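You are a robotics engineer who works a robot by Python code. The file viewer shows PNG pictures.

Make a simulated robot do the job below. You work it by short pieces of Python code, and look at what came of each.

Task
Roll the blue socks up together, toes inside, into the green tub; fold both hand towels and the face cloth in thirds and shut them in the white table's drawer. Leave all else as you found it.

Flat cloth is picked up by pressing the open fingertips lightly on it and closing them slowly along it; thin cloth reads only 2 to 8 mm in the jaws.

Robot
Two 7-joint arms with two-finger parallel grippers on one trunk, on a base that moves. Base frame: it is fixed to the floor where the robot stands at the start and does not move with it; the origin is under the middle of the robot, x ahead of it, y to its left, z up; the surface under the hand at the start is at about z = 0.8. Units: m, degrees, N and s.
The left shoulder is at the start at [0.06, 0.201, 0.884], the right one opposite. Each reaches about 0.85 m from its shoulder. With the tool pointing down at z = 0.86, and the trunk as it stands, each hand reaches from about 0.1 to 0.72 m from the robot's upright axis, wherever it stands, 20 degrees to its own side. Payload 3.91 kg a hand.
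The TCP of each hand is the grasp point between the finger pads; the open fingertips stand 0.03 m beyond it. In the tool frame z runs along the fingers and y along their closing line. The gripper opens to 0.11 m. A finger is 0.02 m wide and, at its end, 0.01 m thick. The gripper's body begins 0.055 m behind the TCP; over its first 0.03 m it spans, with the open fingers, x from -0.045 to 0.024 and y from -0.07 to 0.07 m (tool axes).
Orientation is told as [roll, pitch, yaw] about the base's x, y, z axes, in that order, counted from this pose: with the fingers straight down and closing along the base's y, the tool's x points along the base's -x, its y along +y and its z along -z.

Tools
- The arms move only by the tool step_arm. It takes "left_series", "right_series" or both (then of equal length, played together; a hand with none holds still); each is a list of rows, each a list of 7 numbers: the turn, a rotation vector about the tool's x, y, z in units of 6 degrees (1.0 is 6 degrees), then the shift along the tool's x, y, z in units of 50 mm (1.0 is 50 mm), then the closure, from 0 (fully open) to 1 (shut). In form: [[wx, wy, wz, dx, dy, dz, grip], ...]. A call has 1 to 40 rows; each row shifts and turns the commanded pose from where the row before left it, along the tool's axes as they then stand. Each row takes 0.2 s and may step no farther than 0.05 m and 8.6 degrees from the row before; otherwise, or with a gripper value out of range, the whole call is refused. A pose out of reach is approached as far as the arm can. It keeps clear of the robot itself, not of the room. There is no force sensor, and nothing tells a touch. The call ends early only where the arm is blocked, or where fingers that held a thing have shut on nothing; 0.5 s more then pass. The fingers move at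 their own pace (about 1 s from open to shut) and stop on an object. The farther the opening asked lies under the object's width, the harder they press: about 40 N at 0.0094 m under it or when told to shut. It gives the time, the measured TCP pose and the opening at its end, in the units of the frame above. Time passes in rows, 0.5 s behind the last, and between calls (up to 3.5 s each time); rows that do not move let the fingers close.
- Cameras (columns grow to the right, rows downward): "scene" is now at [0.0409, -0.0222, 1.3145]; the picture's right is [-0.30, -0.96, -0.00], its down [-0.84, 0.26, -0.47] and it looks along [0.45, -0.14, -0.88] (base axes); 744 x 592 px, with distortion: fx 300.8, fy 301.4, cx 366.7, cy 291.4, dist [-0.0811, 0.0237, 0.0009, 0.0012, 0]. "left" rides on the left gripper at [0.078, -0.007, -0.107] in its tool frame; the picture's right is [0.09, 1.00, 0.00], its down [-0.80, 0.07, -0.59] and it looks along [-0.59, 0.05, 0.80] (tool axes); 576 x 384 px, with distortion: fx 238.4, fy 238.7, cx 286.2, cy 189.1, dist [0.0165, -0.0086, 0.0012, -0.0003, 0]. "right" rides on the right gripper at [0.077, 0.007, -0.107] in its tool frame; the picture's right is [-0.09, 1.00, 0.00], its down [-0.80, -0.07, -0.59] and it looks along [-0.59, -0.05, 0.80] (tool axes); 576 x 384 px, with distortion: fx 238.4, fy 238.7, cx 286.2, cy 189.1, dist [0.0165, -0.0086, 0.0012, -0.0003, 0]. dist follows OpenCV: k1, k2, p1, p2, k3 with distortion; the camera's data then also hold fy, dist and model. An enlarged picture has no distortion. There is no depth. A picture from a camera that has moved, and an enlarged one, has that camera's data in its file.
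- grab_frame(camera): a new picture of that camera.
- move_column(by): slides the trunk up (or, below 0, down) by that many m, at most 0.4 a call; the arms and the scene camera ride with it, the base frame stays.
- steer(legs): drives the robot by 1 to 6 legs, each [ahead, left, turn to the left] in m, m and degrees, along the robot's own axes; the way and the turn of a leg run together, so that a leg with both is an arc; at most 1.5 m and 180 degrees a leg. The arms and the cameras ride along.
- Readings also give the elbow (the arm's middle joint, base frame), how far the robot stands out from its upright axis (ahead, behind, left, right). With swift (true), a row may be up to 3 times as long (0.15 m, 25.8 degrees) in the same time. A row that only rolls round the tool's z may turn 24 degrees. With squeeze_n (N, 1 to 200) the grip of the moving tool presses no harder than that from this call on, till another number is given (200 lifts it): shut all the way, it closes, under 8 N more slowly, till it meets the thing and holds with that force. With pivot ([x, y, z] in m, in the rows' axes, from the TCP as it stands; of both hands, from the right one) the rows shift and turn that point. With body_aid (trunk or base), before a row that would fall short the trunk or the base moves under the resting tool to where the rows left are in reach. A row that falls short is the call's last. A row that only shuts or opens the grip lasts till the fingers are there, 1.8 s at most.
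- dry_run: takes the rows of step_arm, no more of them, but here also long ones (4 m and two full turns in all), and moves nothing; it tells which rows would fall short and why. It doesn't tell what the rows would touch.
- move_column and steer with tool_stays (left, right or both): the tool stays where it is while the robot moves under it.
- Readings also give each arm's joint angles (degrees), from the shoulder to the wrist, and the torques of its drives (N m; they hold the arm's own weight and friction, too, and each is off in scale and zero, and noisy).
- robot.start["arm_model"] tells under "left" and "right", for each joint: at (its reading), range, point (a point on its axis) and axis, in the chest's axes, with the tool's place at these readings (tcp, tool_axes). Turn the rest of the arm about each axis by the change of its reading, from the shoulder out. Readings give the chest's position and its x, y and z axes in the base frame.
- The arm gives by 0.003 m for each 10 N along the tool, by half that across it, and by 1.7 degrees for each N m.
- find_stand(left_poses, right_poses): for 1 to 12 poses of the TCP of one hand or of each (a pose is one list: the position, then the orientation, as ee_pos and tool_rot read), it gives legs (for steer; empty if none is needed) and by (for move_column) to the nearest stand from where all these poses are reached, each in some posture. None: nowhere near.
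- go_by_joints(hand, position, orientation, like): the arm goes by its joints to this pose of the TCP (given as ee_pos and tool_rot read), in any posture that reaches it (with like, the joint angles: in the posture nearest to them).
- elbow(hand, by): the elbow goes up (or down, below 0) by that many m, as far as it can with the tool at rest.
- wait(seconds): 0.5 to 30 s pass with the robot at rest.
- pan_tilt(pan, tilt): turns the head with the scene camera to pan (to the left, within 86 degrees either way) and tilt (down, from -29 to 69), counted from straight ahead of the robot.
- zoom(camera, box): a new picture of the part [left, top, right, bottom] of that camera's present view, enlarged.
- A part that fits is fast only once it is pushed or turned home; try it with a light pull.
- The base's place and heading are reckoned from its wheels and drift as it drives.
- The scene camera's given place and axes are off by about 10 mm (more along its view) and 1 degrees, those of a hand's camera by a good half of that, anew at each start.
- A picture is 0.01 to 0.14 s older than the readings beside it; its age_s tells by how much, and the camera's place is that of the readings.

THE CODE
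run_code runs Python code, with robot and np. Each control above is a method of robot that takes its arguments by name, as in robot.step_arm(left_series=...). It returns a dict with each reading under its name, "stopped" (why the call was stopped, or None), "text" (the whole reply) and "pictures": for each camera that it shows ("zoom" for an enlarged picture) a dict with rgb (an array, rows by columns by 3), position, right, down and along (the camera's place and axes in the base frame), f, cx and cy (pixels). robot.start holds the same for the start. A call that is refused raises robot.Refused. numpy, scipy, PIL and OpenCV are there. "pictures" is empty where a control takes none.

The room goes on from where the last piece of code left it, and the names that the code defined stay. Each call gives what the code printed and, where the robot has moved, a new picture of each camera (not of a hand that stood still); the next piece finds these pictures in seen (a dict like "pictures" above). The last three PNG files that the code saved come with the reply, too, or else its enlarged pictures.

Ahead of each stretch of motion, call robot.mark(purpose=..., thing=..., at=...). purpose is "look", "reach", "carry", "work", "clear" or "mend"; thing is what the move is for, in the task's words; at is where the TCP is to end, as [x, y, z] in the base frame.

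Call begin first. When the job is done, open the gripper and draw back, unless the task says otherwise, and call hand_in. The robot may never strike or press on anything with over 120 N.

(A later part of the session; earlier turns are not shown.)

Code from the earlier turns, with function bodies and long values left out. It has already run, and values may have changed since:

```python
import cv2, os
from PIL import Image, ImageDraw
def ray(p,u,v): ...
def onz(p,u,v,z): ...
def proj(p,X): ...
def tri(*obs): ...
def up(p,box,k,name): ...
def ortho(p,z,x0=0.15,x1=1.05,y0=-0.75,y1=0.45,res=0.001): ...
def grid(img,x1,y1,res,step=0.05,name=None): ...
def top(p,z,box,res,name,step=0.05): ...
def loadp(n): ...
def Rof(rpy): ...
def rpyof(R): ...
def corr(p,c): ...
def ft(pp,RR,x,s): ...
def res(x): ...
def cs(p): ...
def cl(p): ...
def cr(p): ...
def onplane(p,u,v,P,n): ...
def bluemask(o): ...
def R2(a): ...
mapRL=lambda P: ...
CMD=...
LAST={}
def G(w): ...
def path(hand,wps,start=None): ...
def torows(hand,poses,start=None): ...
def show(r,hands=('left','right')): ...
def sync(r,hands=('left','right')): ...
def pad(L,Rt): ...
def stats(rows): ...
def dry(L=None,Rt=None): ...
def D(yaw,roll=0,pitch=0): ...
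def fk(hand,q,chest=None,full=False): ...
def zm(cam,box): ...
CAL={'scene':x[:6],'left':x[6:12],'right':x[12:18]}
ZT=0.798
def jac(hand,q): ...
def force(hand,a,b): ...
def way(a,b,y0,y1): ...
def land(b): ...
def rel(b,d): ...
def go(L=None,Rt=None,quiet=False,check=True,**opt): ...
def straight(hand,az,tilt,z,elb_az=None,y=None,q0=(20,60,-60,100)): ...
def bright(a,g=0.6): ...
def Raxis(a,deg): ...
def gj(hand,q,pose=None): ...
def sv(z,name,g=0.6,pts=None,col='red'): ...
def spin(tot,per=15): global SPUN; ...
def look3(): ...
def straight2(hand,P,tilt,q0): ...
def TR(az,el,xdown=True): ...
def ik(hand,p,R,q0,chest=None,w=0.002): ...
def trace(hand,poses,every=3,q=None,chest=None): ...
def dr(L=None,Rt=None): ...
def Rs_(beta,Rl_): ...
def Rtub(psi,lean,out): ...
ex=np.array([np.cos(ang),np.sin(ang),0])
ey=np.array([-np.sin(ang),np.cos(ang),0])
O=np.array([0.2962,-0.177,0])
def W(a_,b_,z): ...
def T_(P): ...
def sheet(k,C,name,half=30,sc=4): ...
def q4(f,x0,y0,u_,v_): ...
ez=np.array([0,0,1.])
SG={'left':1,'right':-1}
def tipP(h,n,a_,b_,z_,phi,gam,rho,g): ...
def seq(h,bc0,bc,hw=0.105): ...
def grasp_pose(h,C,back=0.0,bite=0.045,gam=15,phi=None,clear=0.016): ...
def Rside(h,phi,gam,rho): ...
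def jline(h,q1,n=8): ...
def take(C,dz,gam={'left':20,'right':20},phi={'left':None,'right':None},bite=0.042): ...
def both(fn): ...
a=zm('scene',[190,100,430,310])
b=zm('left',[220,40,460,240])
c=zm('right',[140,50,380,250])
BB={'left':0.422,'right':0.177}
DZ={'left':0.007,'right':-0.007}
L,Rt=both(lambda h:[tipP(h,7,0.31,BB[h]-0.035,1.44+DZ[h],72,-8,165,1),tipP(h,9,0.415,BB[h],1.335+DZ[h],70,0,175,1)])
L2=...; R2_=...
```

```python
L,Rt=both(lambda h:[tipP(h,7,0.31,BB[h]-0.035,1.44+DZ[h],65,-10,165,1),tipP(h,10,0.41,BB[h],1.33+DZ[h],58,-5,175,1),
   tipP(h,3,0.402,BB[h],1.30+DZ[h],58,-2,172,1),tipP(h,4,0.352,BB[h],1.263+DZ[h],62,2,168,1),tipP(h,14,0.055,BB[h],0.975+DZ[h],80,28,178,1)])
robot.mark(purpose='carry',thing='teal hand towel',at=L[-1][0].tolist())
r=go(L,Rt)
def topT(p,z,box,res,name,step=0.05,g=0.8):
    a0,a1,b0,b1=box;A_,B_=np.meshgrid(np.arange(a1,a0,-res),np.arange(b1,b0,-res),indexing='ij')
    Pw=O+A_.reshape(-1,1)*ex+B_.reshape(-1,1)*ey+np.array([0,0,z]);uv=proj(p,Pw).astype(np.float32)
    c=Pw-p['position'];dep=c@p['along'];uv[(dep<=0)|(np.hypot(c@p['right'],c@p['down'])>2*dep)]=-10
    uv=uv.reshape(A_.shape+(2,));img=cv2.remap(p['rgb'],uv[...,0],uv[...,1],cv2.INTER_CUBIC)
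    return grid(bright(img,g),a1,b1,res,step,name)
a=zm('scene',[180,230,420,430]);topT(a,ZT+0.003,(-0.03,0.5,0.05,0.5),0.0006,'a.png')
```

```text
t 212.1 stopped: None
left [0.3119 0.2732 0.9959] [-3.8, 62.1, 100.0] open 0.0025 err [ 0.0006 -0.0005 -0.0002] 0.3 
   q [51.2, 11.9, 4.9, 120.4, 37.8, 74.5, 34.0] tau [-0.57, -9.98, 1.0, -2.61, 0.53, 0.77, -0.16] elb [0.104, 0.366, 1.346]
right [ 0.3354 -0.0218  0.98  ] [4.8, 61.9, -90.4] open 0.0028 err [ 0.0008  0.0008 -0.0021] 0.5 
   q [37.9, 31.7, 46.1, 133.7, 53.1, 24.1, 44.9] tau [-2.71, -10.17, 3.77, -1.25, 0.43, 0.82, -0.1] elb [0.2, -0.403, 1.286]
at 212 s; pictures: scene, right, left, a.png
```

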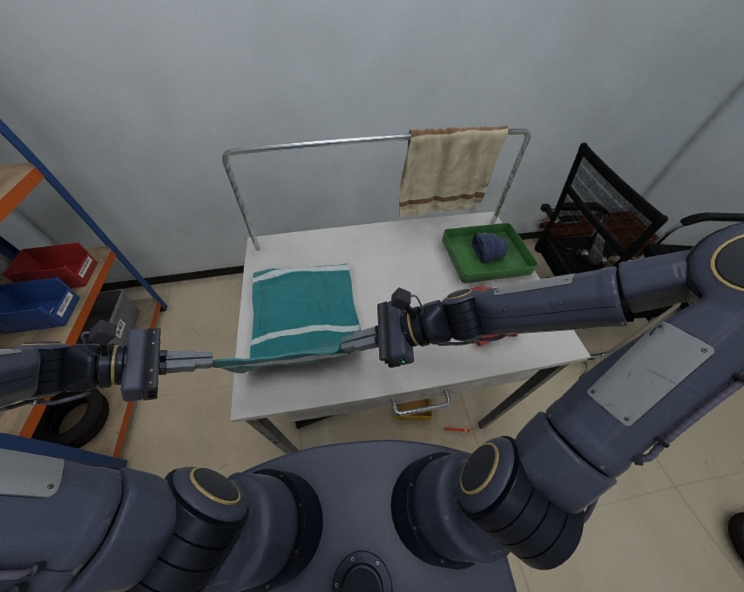

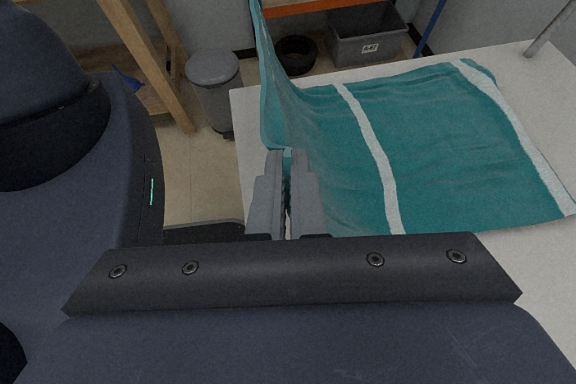

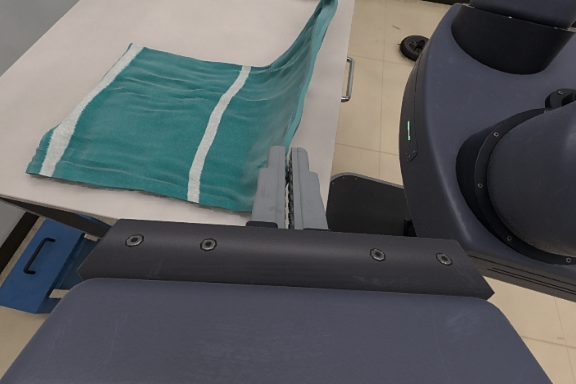

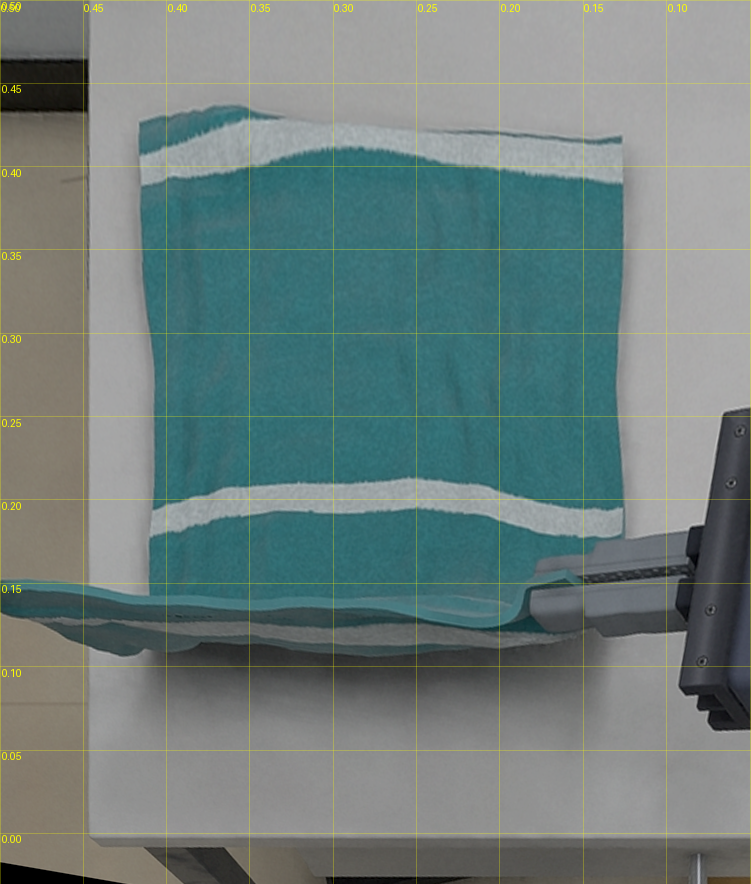

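```python
BB={'left':0.428,'right':0.182}
L,Rt=both(lambda h:[tipP(h,9,0.05,BB[h],1.072+DZ[h],80,20,170,1)])
robot.mark(purpose='work',thing='teal hand towel (laying it flat)',at=L[-1][0].tolist())
r=go(L,Rt)
a=zm('scene',[180,230,420,430]);topT(a,ZT+0.003,(-0.03,0.5,0.05,0.5),0.0006,'a.png')
```

```text
t 214.5 stopped: None
left [0.3067 0.2811 1.0893] [-25.0, 67.8, 77.4] open 0.0025 err [0.0013 0.0002 0.    ] 0.4 
   q [51.8, 2.8, 4.9, 115.3, 42.1, 92.2, 34.1] tau [-0.71, -7.99, 1.28, -4.0, 0.82, 0.78, -0.21] elb [0.07, 0.329, 1.3669]
right [ 0.3291 -0.0182  1.0736] [25.5, 67.4, -68.2] open 0.0028 err [ 0.      0.0015 -0.0017] 0.3 
   q [46.7, 16.9, 58.3, 131.9, 58.9, 39.8, 45.6] tau [-2.71, -7.3, 2.98, -3.22, 0.67, 0.65, -0.15] elb [0.127, -0.379, 1.333]
at 215 s; pictures: scene, right, left, a.png
```

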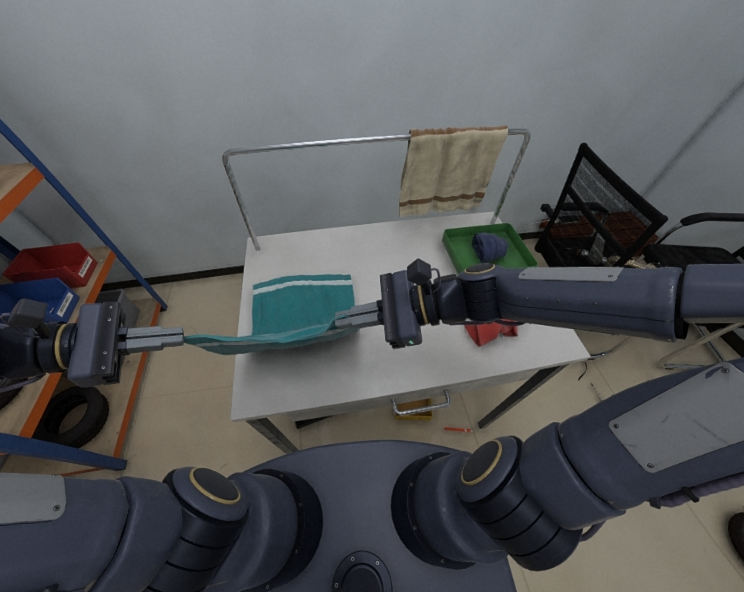

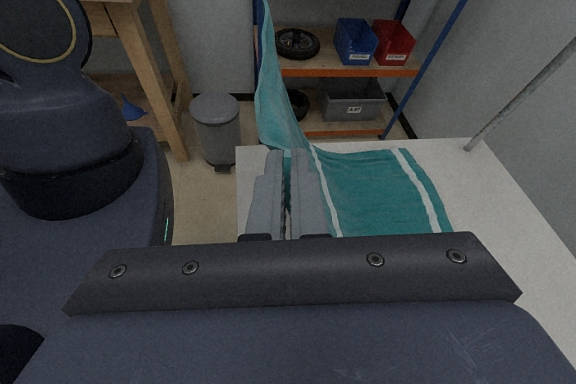

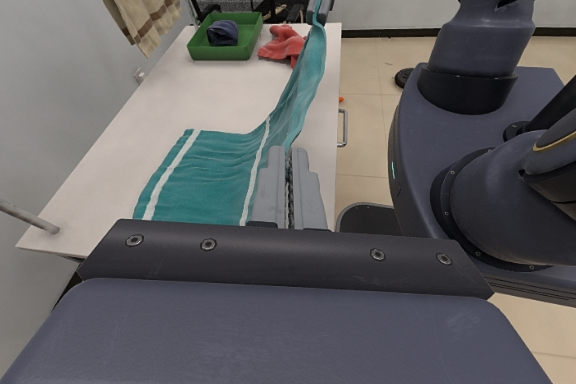

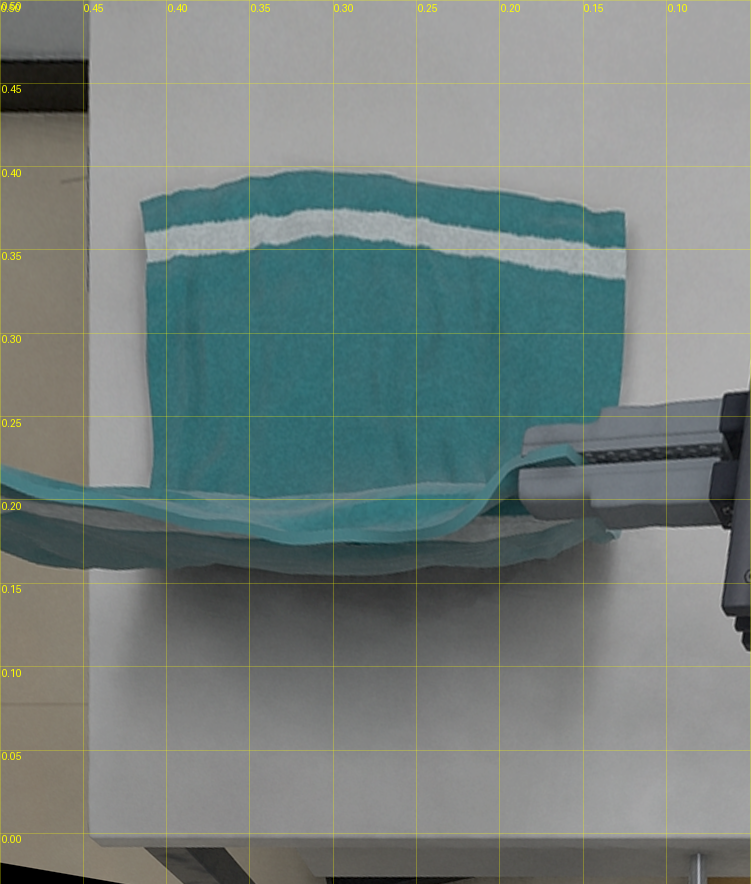

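```python
z1=zm('scene',[140,310,264,380]);z2=zm('scene',[290,285,414,355])
def mk(z,h):
    p,R=np.array(LAST[h+'_ee_pos']),Rof(LAST[h+'_tool_rot'])
    im=Image.fromarray(bright(z['rgb'],0.7));d=ImageDraw.Draw(im)
    for k in(0,0.01,0.02,0.03):
        for uu,vv in proj(z,[p+R@np.array([0.01,0,k])]): d.ellipse([uu-2,vv-2,uu+2,vv+2],fill='red')
    return im
i1,i2=mk(z1,'left'),mk(z2,'right');S=Image.new('RGB',(i1.width,i1.height*2));S.paste(i1,(0,0));S.paste(i2,(0,i1.height));S.save('a.png')
z=zm('left',[270,0,370,70]);sv(z,'b.png',0.7)
```

```text
at 215 s; pictures: a.png, b.png
```

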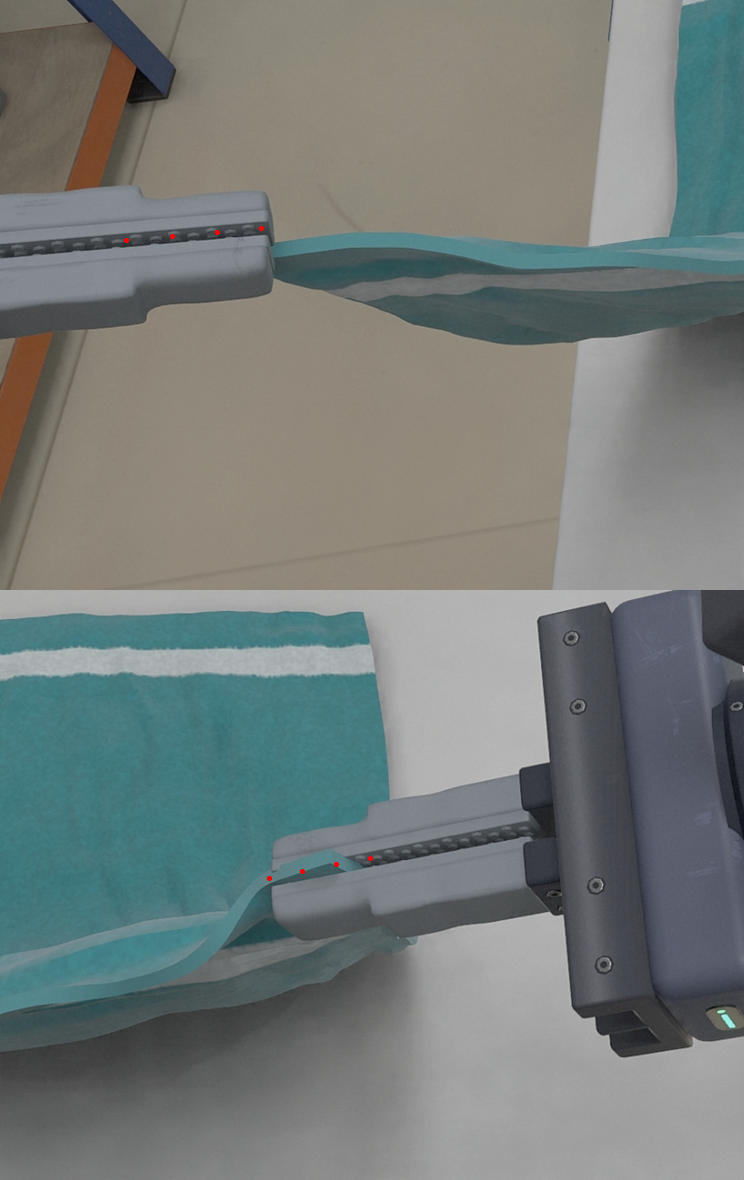

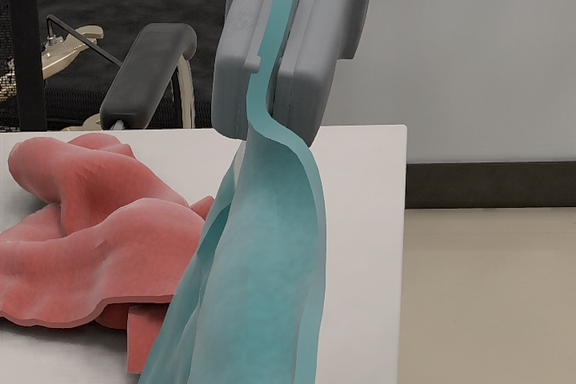

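```python
BB={'left':0.404,'right':0.151};DA={'left':0.011,'right':-0.011}
def fold1(h,ac,aE,BB,DA,DZ):
    b=BB[h]
    return [tipP(h,6,ac-0.018,b,ZT+0.172+DZ[h],80,28,182,1),tipP(h,3,ac+0.007,b,ZT+0.145+DZ[h],80,33,195,1),tipP(h,5,ac+0.077+DA[h]/2,b,ZT+0.085+DZ[h]/2,80,43,218,1),
            tipP(h,4,aE-0.03+DA[h],b,ZT+0.042,80,50,238,1),tipP(h,4,aE+DA[h],b,ZT+0.021,80,52,255,1)]
L,Rt=both(lambda h:fold1(h,0.053,0.208,BB,DA,DZ))
def lowest(p,R):
    pts=[[x,y,z] for x in(-0.02,0.024) for y in(-0.07,0.07) for z in(-0.055,-0.085)]+[[x,y,z] for x in(0.055,0.1) for y in(-0.02,0.02) for z in(-0.09,-0.125)]+[[-0.065,y,z] for y in(-0.02,0.02) for z in(-0.06,-0.1)]
    return min((p+R@np.array(q))[2] for q in pts)-ZT
print([round(lowest(*s[-1][:2]),3) for s in(L,Rt)])
trace('left',L,5);trace('right',Rt,5)
robot.mark(purpose='work',thing='teal hand towel (first third)',at=L[-1][0].tolist())
r=go(L,Rt)
a=zm('scene',[180,230,420,430]);topT(a,ZT+0.006,(-0.03,0.5,0.05,0.5),0.0006,'a.png')
```

```text
[np.float64(0.043), np.float64(0.043)]
5 [0.293 0.255 1.003] [ 51.   9.   4. 125.  39.  74.  34.] 0.0 [0.09 0.35 1.35]
10 [0.33  0.255 0.956] [ 44.  16.   4. 122.  38.  61.  57.] 0.0 [0.13 0.37 1.34]
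15 [0.409 0.258 0.895] [ 31.  29.  -0. 111.  36.  49.  88.] 0.0 [0.2  0.38 1.3 ]
20 [0.466 0.26  0.85 ] [ 21.  40.  -8. 100.  36.  46. 116.] 0.0 [0.26 0.36 1.27]
5 [ 0.317 -0.049  0.989] [ 46.  26.  47. 136.  52.  32.  46.] 0.0 [ 0.16 -0.41  1.3 ]
10 [ 0.353 -0.045  0.943] [ 30.  32.  32. 130.  47.  25.  69.] 0.0 [ 0.22 -0.38  1.29]
15 [ 0.418 -0.037  0.89 ] [  9.  41.  13. 116.  43.  25. 100.] 0.0 [ 0.28 -0.32  1.28]
20 [ 0.465 -0.031  0.851] [ -4.  49.  -1. 105.  43.  29. 126.] 0.0 [ 0.31 -0.26  1.27]
t 219.9 stopped: None
left [0.4785 0.2607 0.8423] [36.9, 9.1, -177.5] open 0.0025 err [ 0.0003 -0.0001 -0.0003] 0.2 
   q [20.0, 41.8, -8.0, 97.8, 35.3, 45.7, 125.7] tau [-3.22, -14.28, 1.74, -2.84, 0.38, 0.25, -0.16] elb [0.272, 0.36, 1.264]
right [ 0.4801 -0.0288  0.8415] [-36.6, 9.8, -173.6] open 0.0028 err [ 0.0011  0.0006 -0.0011] 0.8 
   q [-7.9, 50.7, -5.3, 102.1, 46.6, 29.8, 132.9] tau [-4.79, -15.43, 2.37, -2.33, 0.47, 0.32, -0.06] elb [0.319, -0.241, 1.267]
at 220 s; pictures: scene, right, left, a.png
```

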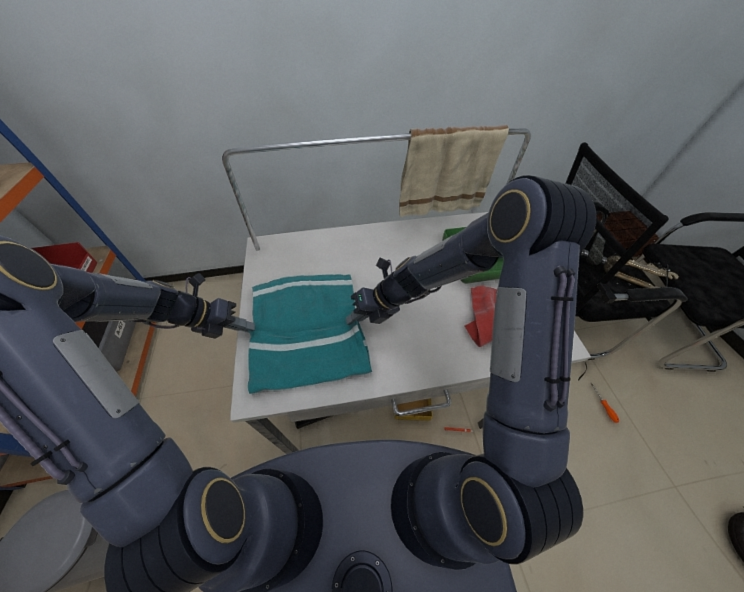

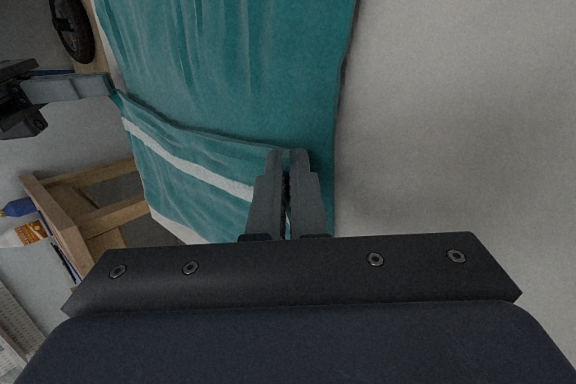

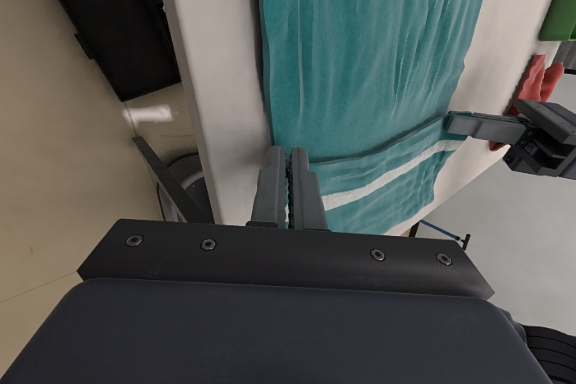

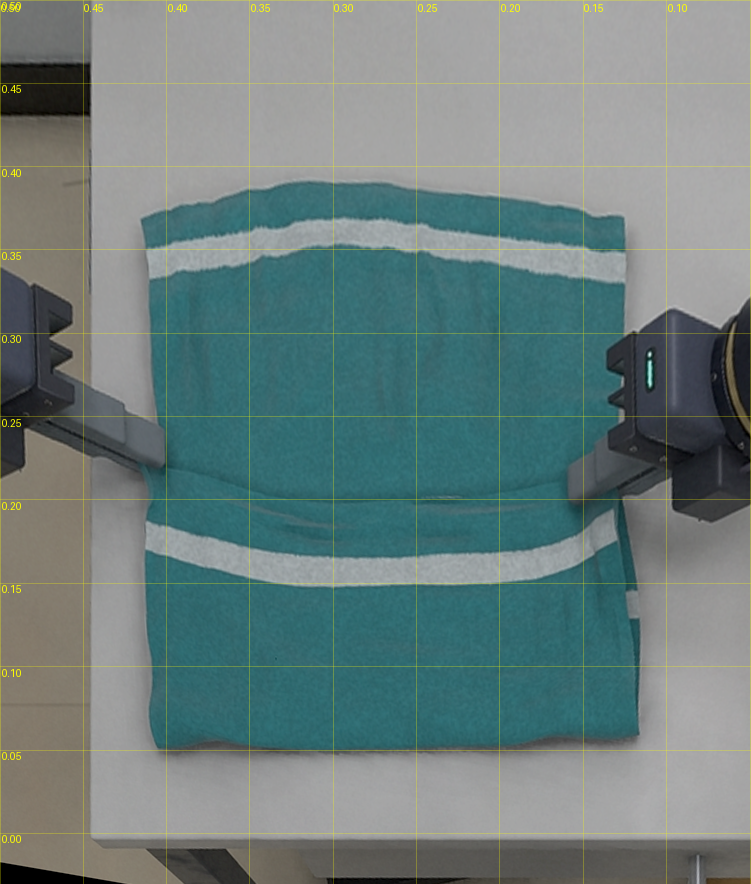

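```python
YAW={'left':-85.5,'right':94.5}
def Rv(h,lean=0,yaw=None):
    """upright tool closing along a; lean>0: fingers point away from the robot"""
    return Raxis(ey,-lean)@D(YAW[h] if yaw is None else yaw)
def tipV(h,n,a_,b_,z_,lean,g,R=None):
    R=Rv(h,lean) if R is None else R;return (n,W(a_,b_,z_)-0.03*R[:,2],R,g)
def release_side(h):
    p,R,g=CMD[h];o=ey*SG[h]
    return [(2,p+ez*0.002,R,G(0.018)),(4,p+o*0.04+ez*0.014,R,G(0.024))]
E2={'left':(0.374,0.414),'right':(0.372,0.125)}
def hover2(h,E2,zt=0.03,w=0.036): return tipV(h,12,E2[h][0]-0.005-w/2,E2[h][1]-SG[h]*0.016,ZT+zt,0,G(w))
L,Rt=both(lambda h:release_side(h)+[hover2(h,E2)])
trace('left',L,6);trace('right',Rt,6)
robot.mark(purpose='reach',thing='teal hand towel (far corners)',at=L[-1][0].tolist())
r=go(L,Rt)
a=zm('scene',[180,230,420,430]);topT(a,ZT+0.006,(-0.03,0.5,0.05,0.5),0.0006,'a.png')
i1=topT(cl(seen['left']),ZT+0.003,(0.28,0.42,0.33,0.46),0.00025,None,step=0.01);i2=topT(cr(seen['right']),ZT+0.003,(0.28,0.42,0.08,0.21),0.00025,None,step=0.01)
Image.fromarray(np.hstack([np.array(i1)[:555,:515],np.array(i2)[:555,:515]])).save('b.png')
```

```text
6 [0.475 0.301 0.857] [ 23.  40. -10.  94.  33.  52. 125.] 0.0 [0.26 0.37 1.27]
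12 [0.514 0.294 0.858] [-10.  46. -42.  97.  47.  42. 172.] 0.0 [0.3  0.25 1.29]
14 [0.541 0.285 0.858] [-29.  81. -88.  94.  90.  74. 172.] 2.03 [0.35 0.07 1.16]
15 [0.558 0.278 0.858] [-30.  76. -82.  96.  90.  65. 172.] 5.02 [0.35 0.08 1.19]
16 [0.575 0.27  0.858] [-29.  68. -70.  99.  90.  48. 172.] 7.86 [0.33 0.1  1.23]
17 [0.595 0.26  0.858] [-17.  52. -38. 102.  90.  12. 172.] 10.17 [0.31 0.2  1.28]
18 [0.615 0.247 0.858] [  9.  58.  10.  63. 147. -63. 107.] 0.0 [0.34 0.31 1.21]
6 [ 0.482 -0.069  0.857] [ -5.  47.  -8. 102.  44.  36. 133.] 0.0 [ 0.31 -0.26  1.28]
12 [ 0.527 -0.062  0.858] [-53.  81. -75.  97.  90.  66. 172.] 0.61 [0.26 0.03 1.19]
13 [ 0.541 -0.057  0.858] [-51.  76. -69.  98.  90.  57. 172.] 3.28 [0.27 0.01 1.22]
14 [ 0.557 -0.051  0.858] [-47.  69. -58. 100.  90.  43. 172.] 5.82 [ 0.28 -0.02  1.25]
15 [ 0.574 -0.044  0.858] [-37.  60. -37. 101.  90.  19. 172.] 8.04 [ 0.29 -0.09  1.27]
18 [ 0.633 -0.009  0.858] [-14.  75.  12.  44. 148. -71. 116.] 0.0 [ 0.38 -0.16  1.16]
Traceback (most recent call last):
  File "code80", line 16, in <module>
    r=go(L,Rt)
  File "code23", line 12, in go
    if 'every row is in reach' not in t: raise RuntimeError(t)
                                         ^^^^^^^^^^^^^^^^^^^^^
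RuntimeError: left hand would fall short: row 14, 15, 16, 17, 18 (row 14: the arm would meet the other arm; short by 0.014 m and 8.0 degrees; another posture of the arm reaches the last pose; with body_aid the robot looks for a place from which the rows are in reach)
right hand would fall short: row 13, 14, 15, 16, 17, 18 (row 13: joint 7 at its end (1 is at the shoulder); short by 0.015 m and 8.0 degrees; another posture of the arm reaches the last pose; with body_aid the robot looks for a place from which the rows are in reach)
at 220 s; pictures: scene
```

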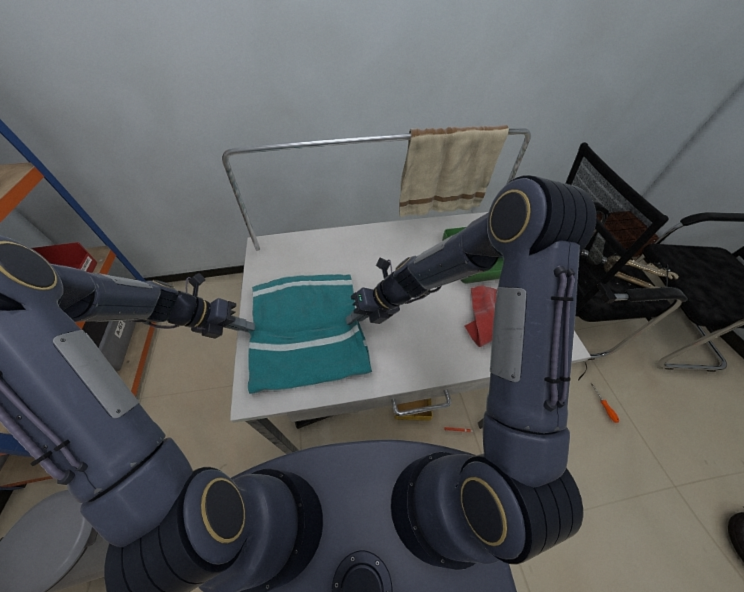

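```python
YAW={'left':94.5,'right':-85.5}
L,Rt=both(lambda h:release_side(h)+[hover2(h,E2)])
trace('left',L,6);trace('right',Rt,6)
r=go(L,Rt)
a=zm('scene',[180,230,420,430]);topT(a,ZT+0.006,(-0.03,0.5,0.05,0.5),0.0006,'a.png')
def corners_view(E,name='b.png',z=0.003):
    ims=[]
    for h in('left','right'):
        a_,b_=E[h];p=corr(robot.grab_frame(camera=h)['pictures'][h],CAL[h])
        ims.append(np.array(topT(p,ZT+z,(round(a_,2)-0.08,round(a_,2)+0.05,round(b_,2)-0.065,round(b_,2)+0.065),0.00025,None,step=0.01))[:515,:515])
    Image.fromarray(np.hstack(ims)).save(name)
corners_view(E2)
```

```text
6 [0.475 0.301 0.857] [ 23.  40. -10.  94.  33.  52. 125.] 0.0 [0.26 0.37 1.27]
12 [0.514 0.294 0.858] [ 11.  45. -12.  82.   9.  56. 111.] 0.0 [0.3  0.33 1.26]
18 [0.615 0.247 0.858] [ -2.  58. -13.  62. -11.  59.  96.] 0.0 [0.35 0.25 1.22]
6 [ 0.482 -0.069  0.857] [ -5.  47.  -8. 102.  44.  36. 133.] 0.0 [ 0.31 -0.26  1.28]
12 [ 0.527 -0.062  0.858] [-17.  55. -16.  82.  17.  51. 124.] 0.0 [ 0.33 -0.19  1.26]
18 [ 0.633 -0.009  0.858] [-24.  75. -18.  44.  -1.  68. 104.] 0.0 [ 0.36 -0.1   1.18]
t 225.6 stopped: None
left [0.6158 0.2468 0.858 ] [0.0, 0.0, 94.5] open 0.0356 err [ 0.0009 -0.0005 -0.    ] 0.0 
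   q [-2.3, 57.8, -12.6, 63.0, -11.0, 58.5, 95.8] tau [-4.86, -16.67, 0.76, -5.49, 0.03, 0.0, -0.18] elb [0.346, 0.252, 1.227]
right [ 0.6341 -0.0086  0.8582] [0.3, -0.3, -85.4] open 0.0358 err [0.001  0.0005 0.0002] 0.4 
   q [-24.3, 74.9, -17.4, 44.6, -2.7, 67.4, 105.2] tau [-6.63, -20.38, -0.01, -5.12, 0.08, -0.06, -0.03] elb [0.357, -0.106, 1.183]
at 226 s; pictures: scene, right, left, a.png, b.png
```

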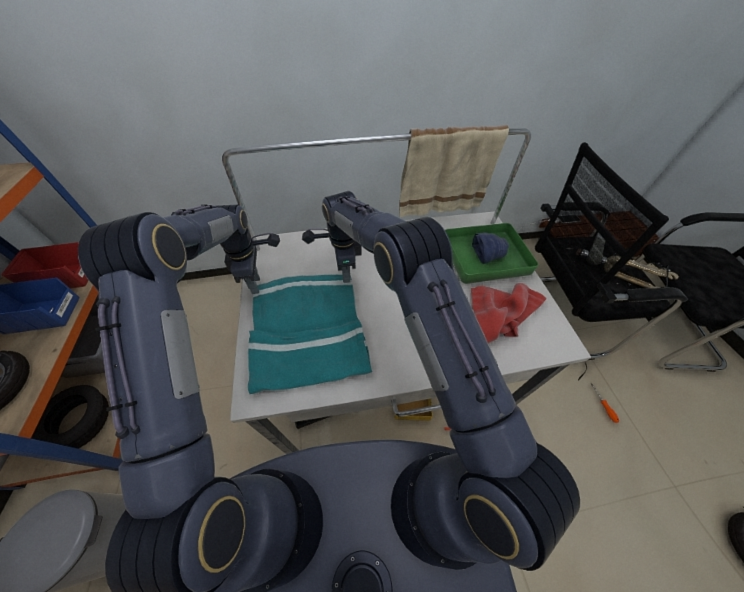

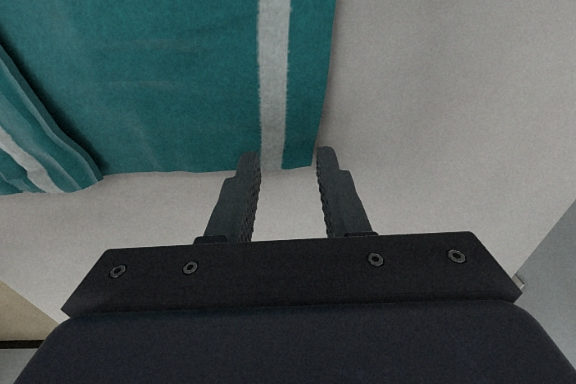

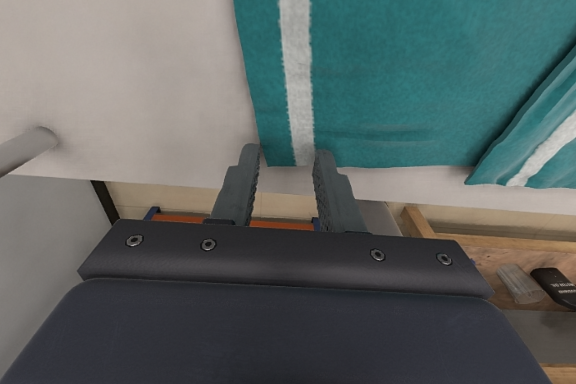

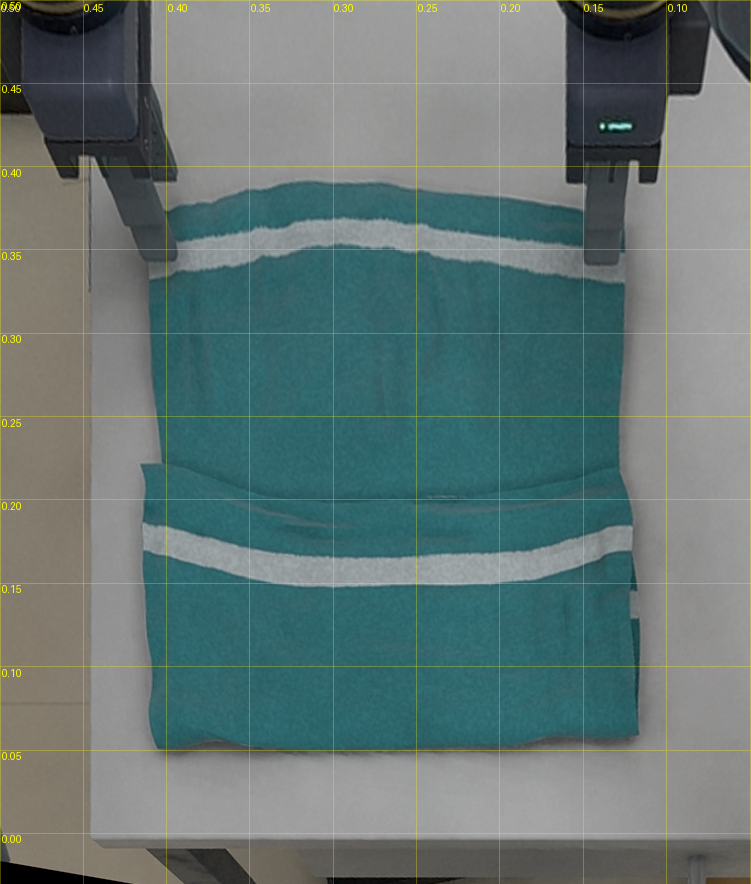

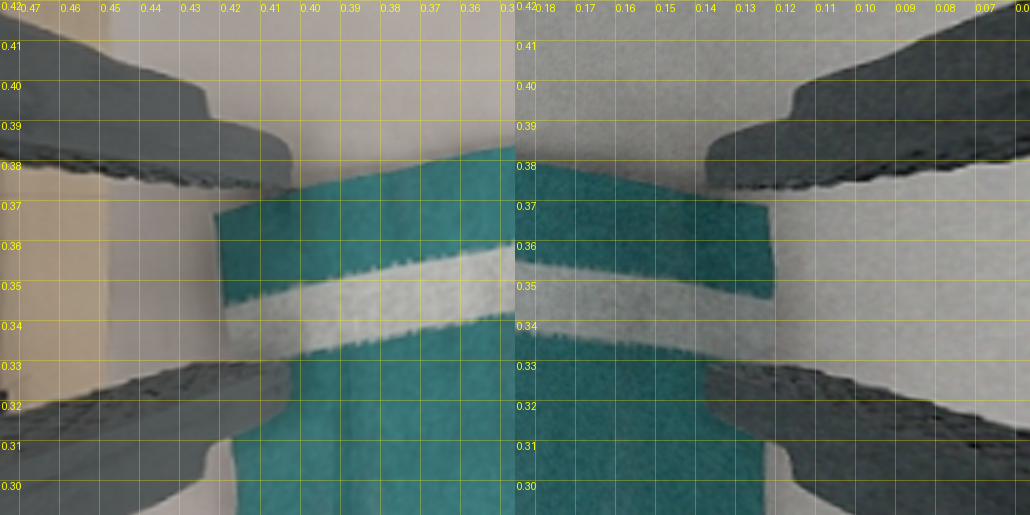

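```python
PP={'left':(0.348,0.394),'right':(0.347,0.148)}
def pinch(h,PP,w=0.036,zt=0.0012,shift=-1):
    a_,b_=PP[h];s=shift*(w-0.006)/2
    return [tipV(h,2,a_,b_,ZT+0.014,0,G(w)),tipV(h,3,a_,b_,ZT+zt,0,G(w)),tipV(h,1,a_+s*0.03,b_,ZT+zt,0,G(w-0.004)),tipV(h,6,a_+s,b_,ZT+zt,0,1.0),tipV(h,1,a_+s,b_,ZT+zt+0.0005,0,1.0)]
L,Rt=both(lambda h:pinch(h,PP)+[tipV(h,4,0.308,PP[h][1],ZT+0.04,4,1)])
robot.mark(purpose='work',thing='teal hand towel (second third)',at=W(0.1,0.394,0.84).tolist())
r=go(L,Rt)
a=zm('scene',[200,230,400,400]);sv(a,'a.png',0.7)
b=zm('left',[170,60,420,240]);c=zm('right',[170,60,420,240]);sv(b,'b.png',0.7);sv(c,'c.png',0.7)
```

```text
t 230.0 stopped: None
left [0.5713 0.2399 0.8679] [-3.8, 0.0, 94.6] open 0.0 err [ 0.001   0.0001 -0.    ] 0.2 
   q [-5.1, 48.8, -13.4, 80.4, -13.8, 47.1, 99.5] tau [-4.67, -14.52, 0.93, -5.01, 0.06, -0.09, -0.18] elb [0.313, 0.257, 1.271]
right [ 0.5906 -0.0051  0.8673] [4.0, -0.3, -85.6] open 0.0039 err [ 0.001   0.0004 -0.0006] 0.3 
   q [-30.0, 65.7, -19.0, 64.5, -3.5, 54.6, 108.3] tau [-5.68, -18.4, 0.03, -4.99, 0.11, -0.01, -0.11] elb [0.327, -0.104, 1.237]
at 230 s; pictures: scene, right, left, a.png, b.png, c.png
```

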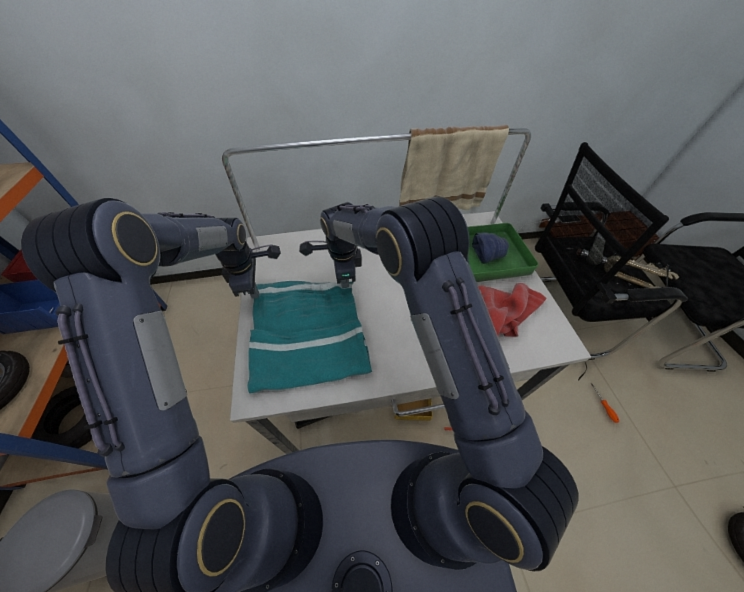

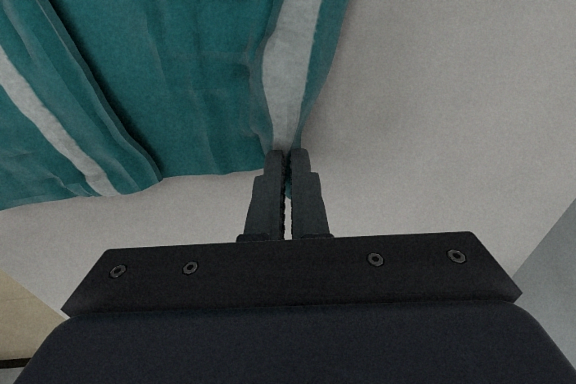

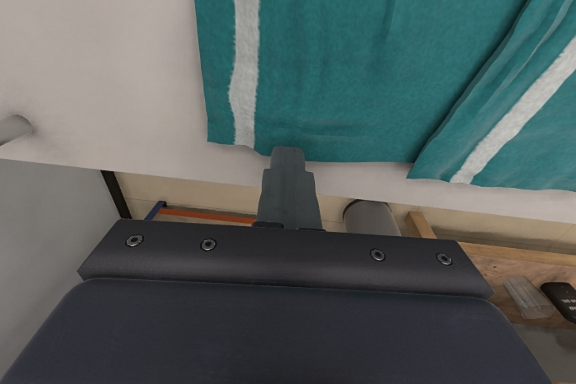

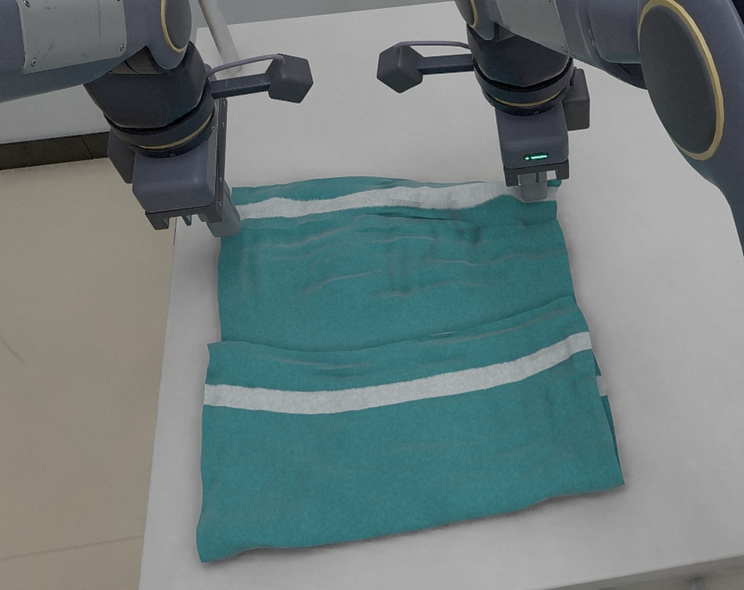

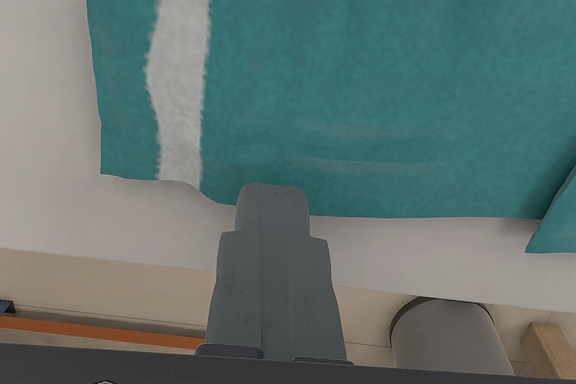

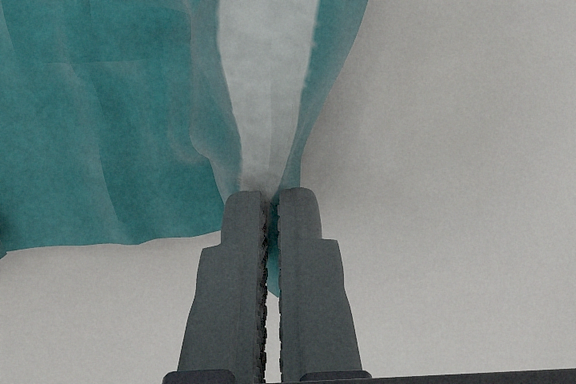

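```python
i1=topT(cl(seen['left']),ZT+0.003,(0.26,0.42,0.30,0.46),0.00025,'a.png',step=0.01)
topT(a,ZT+0.003,(0.15,0.45,0.08,0.46),0.0005,'b.png')
```

```text
at 230 s; pictures: a.png, b.png
```

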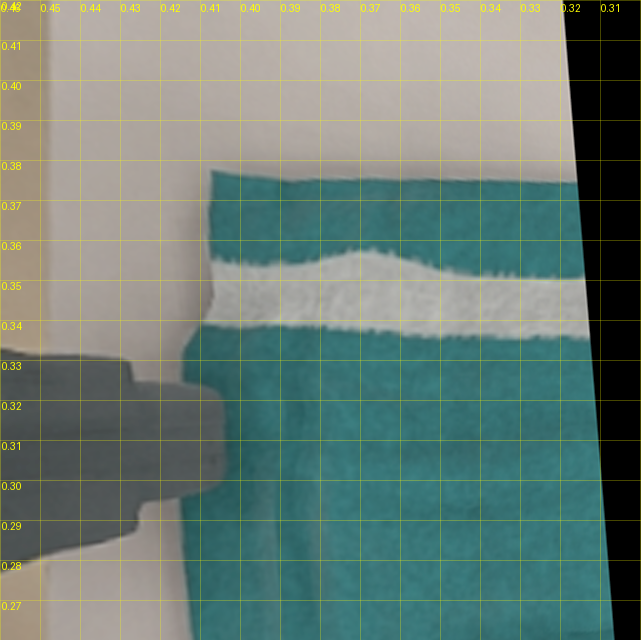

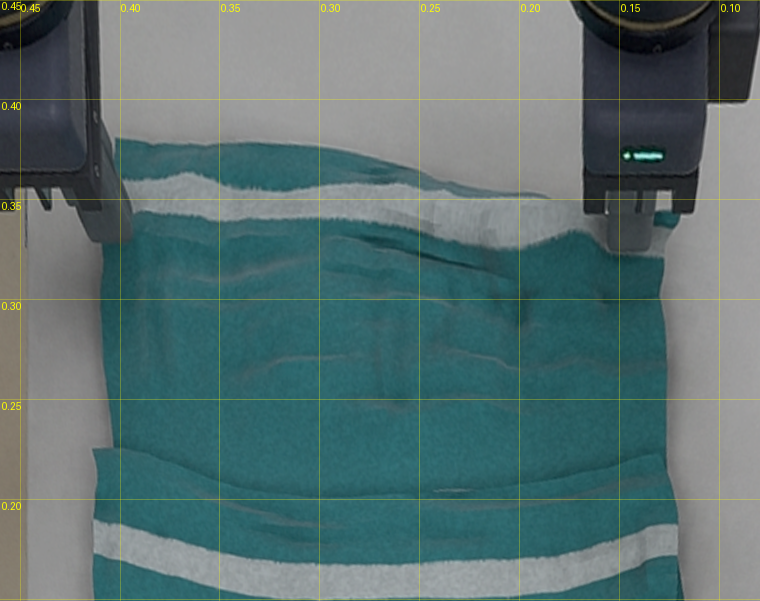

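```python
PP['left']=(0.341,0.387);w=0.05
before=dict(LAST)
robot.mark(purpose='mend',thing='teal hand towel (far left corner)',at=W(0.341,0.387,0.828).tolist())
L=path('left',[tipV('left',3,0.341,0.387,ZT+0.022,0,G(w)),tipV('left',2,0.341,0.387,ZT+0.010,0,G(w)),tipV('left',2,0.341,0.387,ZT+0.0,0,G(w))])
r=go(L,None);print(force('left',before,r))
L=path('left',[tipV('left',8,0.321,0.387,ZT+0.0,0,1),tipV('left',1,0.321,0.387,ZT+0.0005,0,1)])
r=go(L,None)
b=zm('left',[170,60,420,240]);sv(b,'b.png',0.7)
```

```text
t 231.8 stopped: None
left [0.6068 0.2349 0.8331] [0.1, 0.0, 94.5] open 0.0504 err [ 0.001  -0.0007  0.0051] 0.1 
   q [-2.5, 59.5, -12.2, 65.6, -11.7, 54.8, 97.6] tau [-2.88, -11.25, 0.21, -3.19, 0.0, -0.69, -0.18] elb [0.351, 0.248, 1.22]
[-0.7 -0.9  7.3]
t 238.5 stopped: None
left [0.5888 0.234  0.8335] [-0.6, 0.4, 94.6] open 0.0081 err [0.003 0.    0.005] 0.7 
   q [-3.2, 56.4, -12.7, 72.1, -11.9, 50.7, 98.2] tau [-3.64, -11.12, 0.46, -1.83, 0.2, 0.29, -0.18] elb [0.341, 0.251, 1.235]
at 239 s; pictures: scene, left, b.png
```

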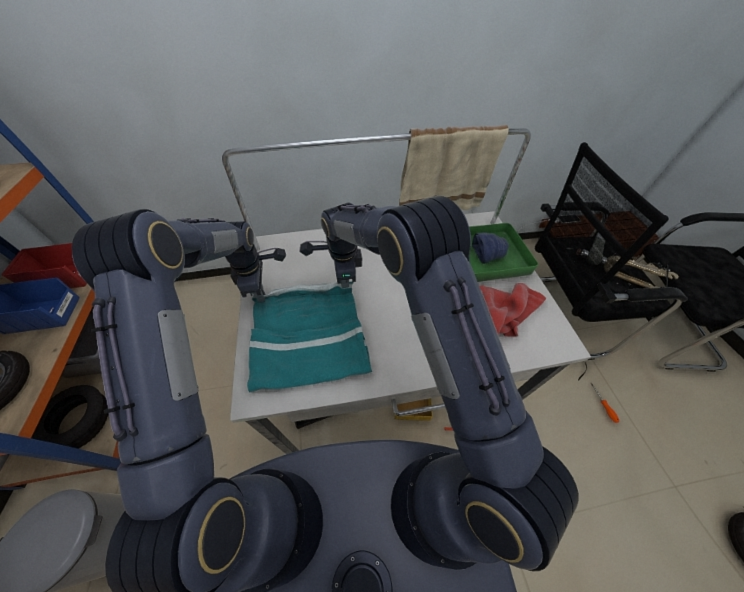

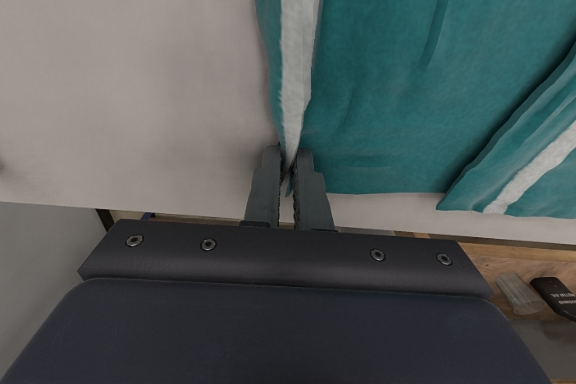

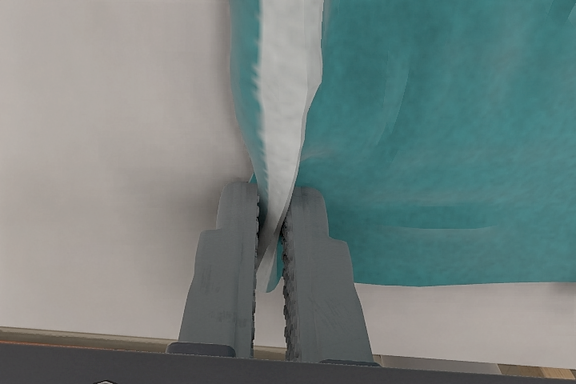

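```python
def fold2(h,ac,aT,b0,b1,ln,first=True):
    w=[]
    if first: w.append(tipV(h,3,ac+ln-0.024,b0,ZT+0.034,4,1))
    else: w.append((3,None,None,1))
    return w+[tipV(h,5,ac+0.012,(b0+b1)/2,ZT+ln-0.006,13,1),tipV(h,3,ac-0.027,b1,ZT+ln-0.014,20,1),tipV(h,3,aT+0.035,b1,ZT+0.053,28,1),tipV(h,4,aT,b1,ZT+0.024,35,1)]
L=path('left',fold2('left',0.224,0.126,0.387,0.390,0.095));Rt=path('right',fold2('right',0.224,0.111,0.148,0.143,0.108,False))
robot.mark(purpose='work',thing='teal hand towel (second third)',at=L[-1][0].tolist())
r=go(L,Rt)
a=zm('scene',[200,270,400,430]);sv(a,'a.png',0.7)
b=zm('left',[100,0,480,260]);c=zm('right',[100,0,480,260]);sv(b,'b.png',0.7);sv(c,'c.png',0.7)
```

```text
t 242.5 stopped: None
left [0.3749 0.2197 0.8466] [-34.7, 0.0, 94.1] open 0.0048 err [ 0.0008 -0.0006  0.    ] 0.5 
   q [-40.6, 51.1, -52.7, 144.2, -19.8, -37.9, 120.5] tau [-1.36, -8.36, -2.34, -0.3, 0.4, -0.42, -0.11] elb [0.26, 0.113, 1.312]
right [ 0.3803 -0.0268  0.8445] [35.3, -0.3, -85.5] open 0.0039 err [ 0.0018  0.0003 -0.0021] 0.4 
   q [-75.7, 64.8, -43.9, 132.4, -3.1, -18.0, 138.5] tau [-1.79, -10.96, -3.57, -0.01, 0.39, -0.06, -0.07] elb [0.135, 0.028, 1.291]
at 243 s; pictures: scene, right, left, a.png, b.png, c.png
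```

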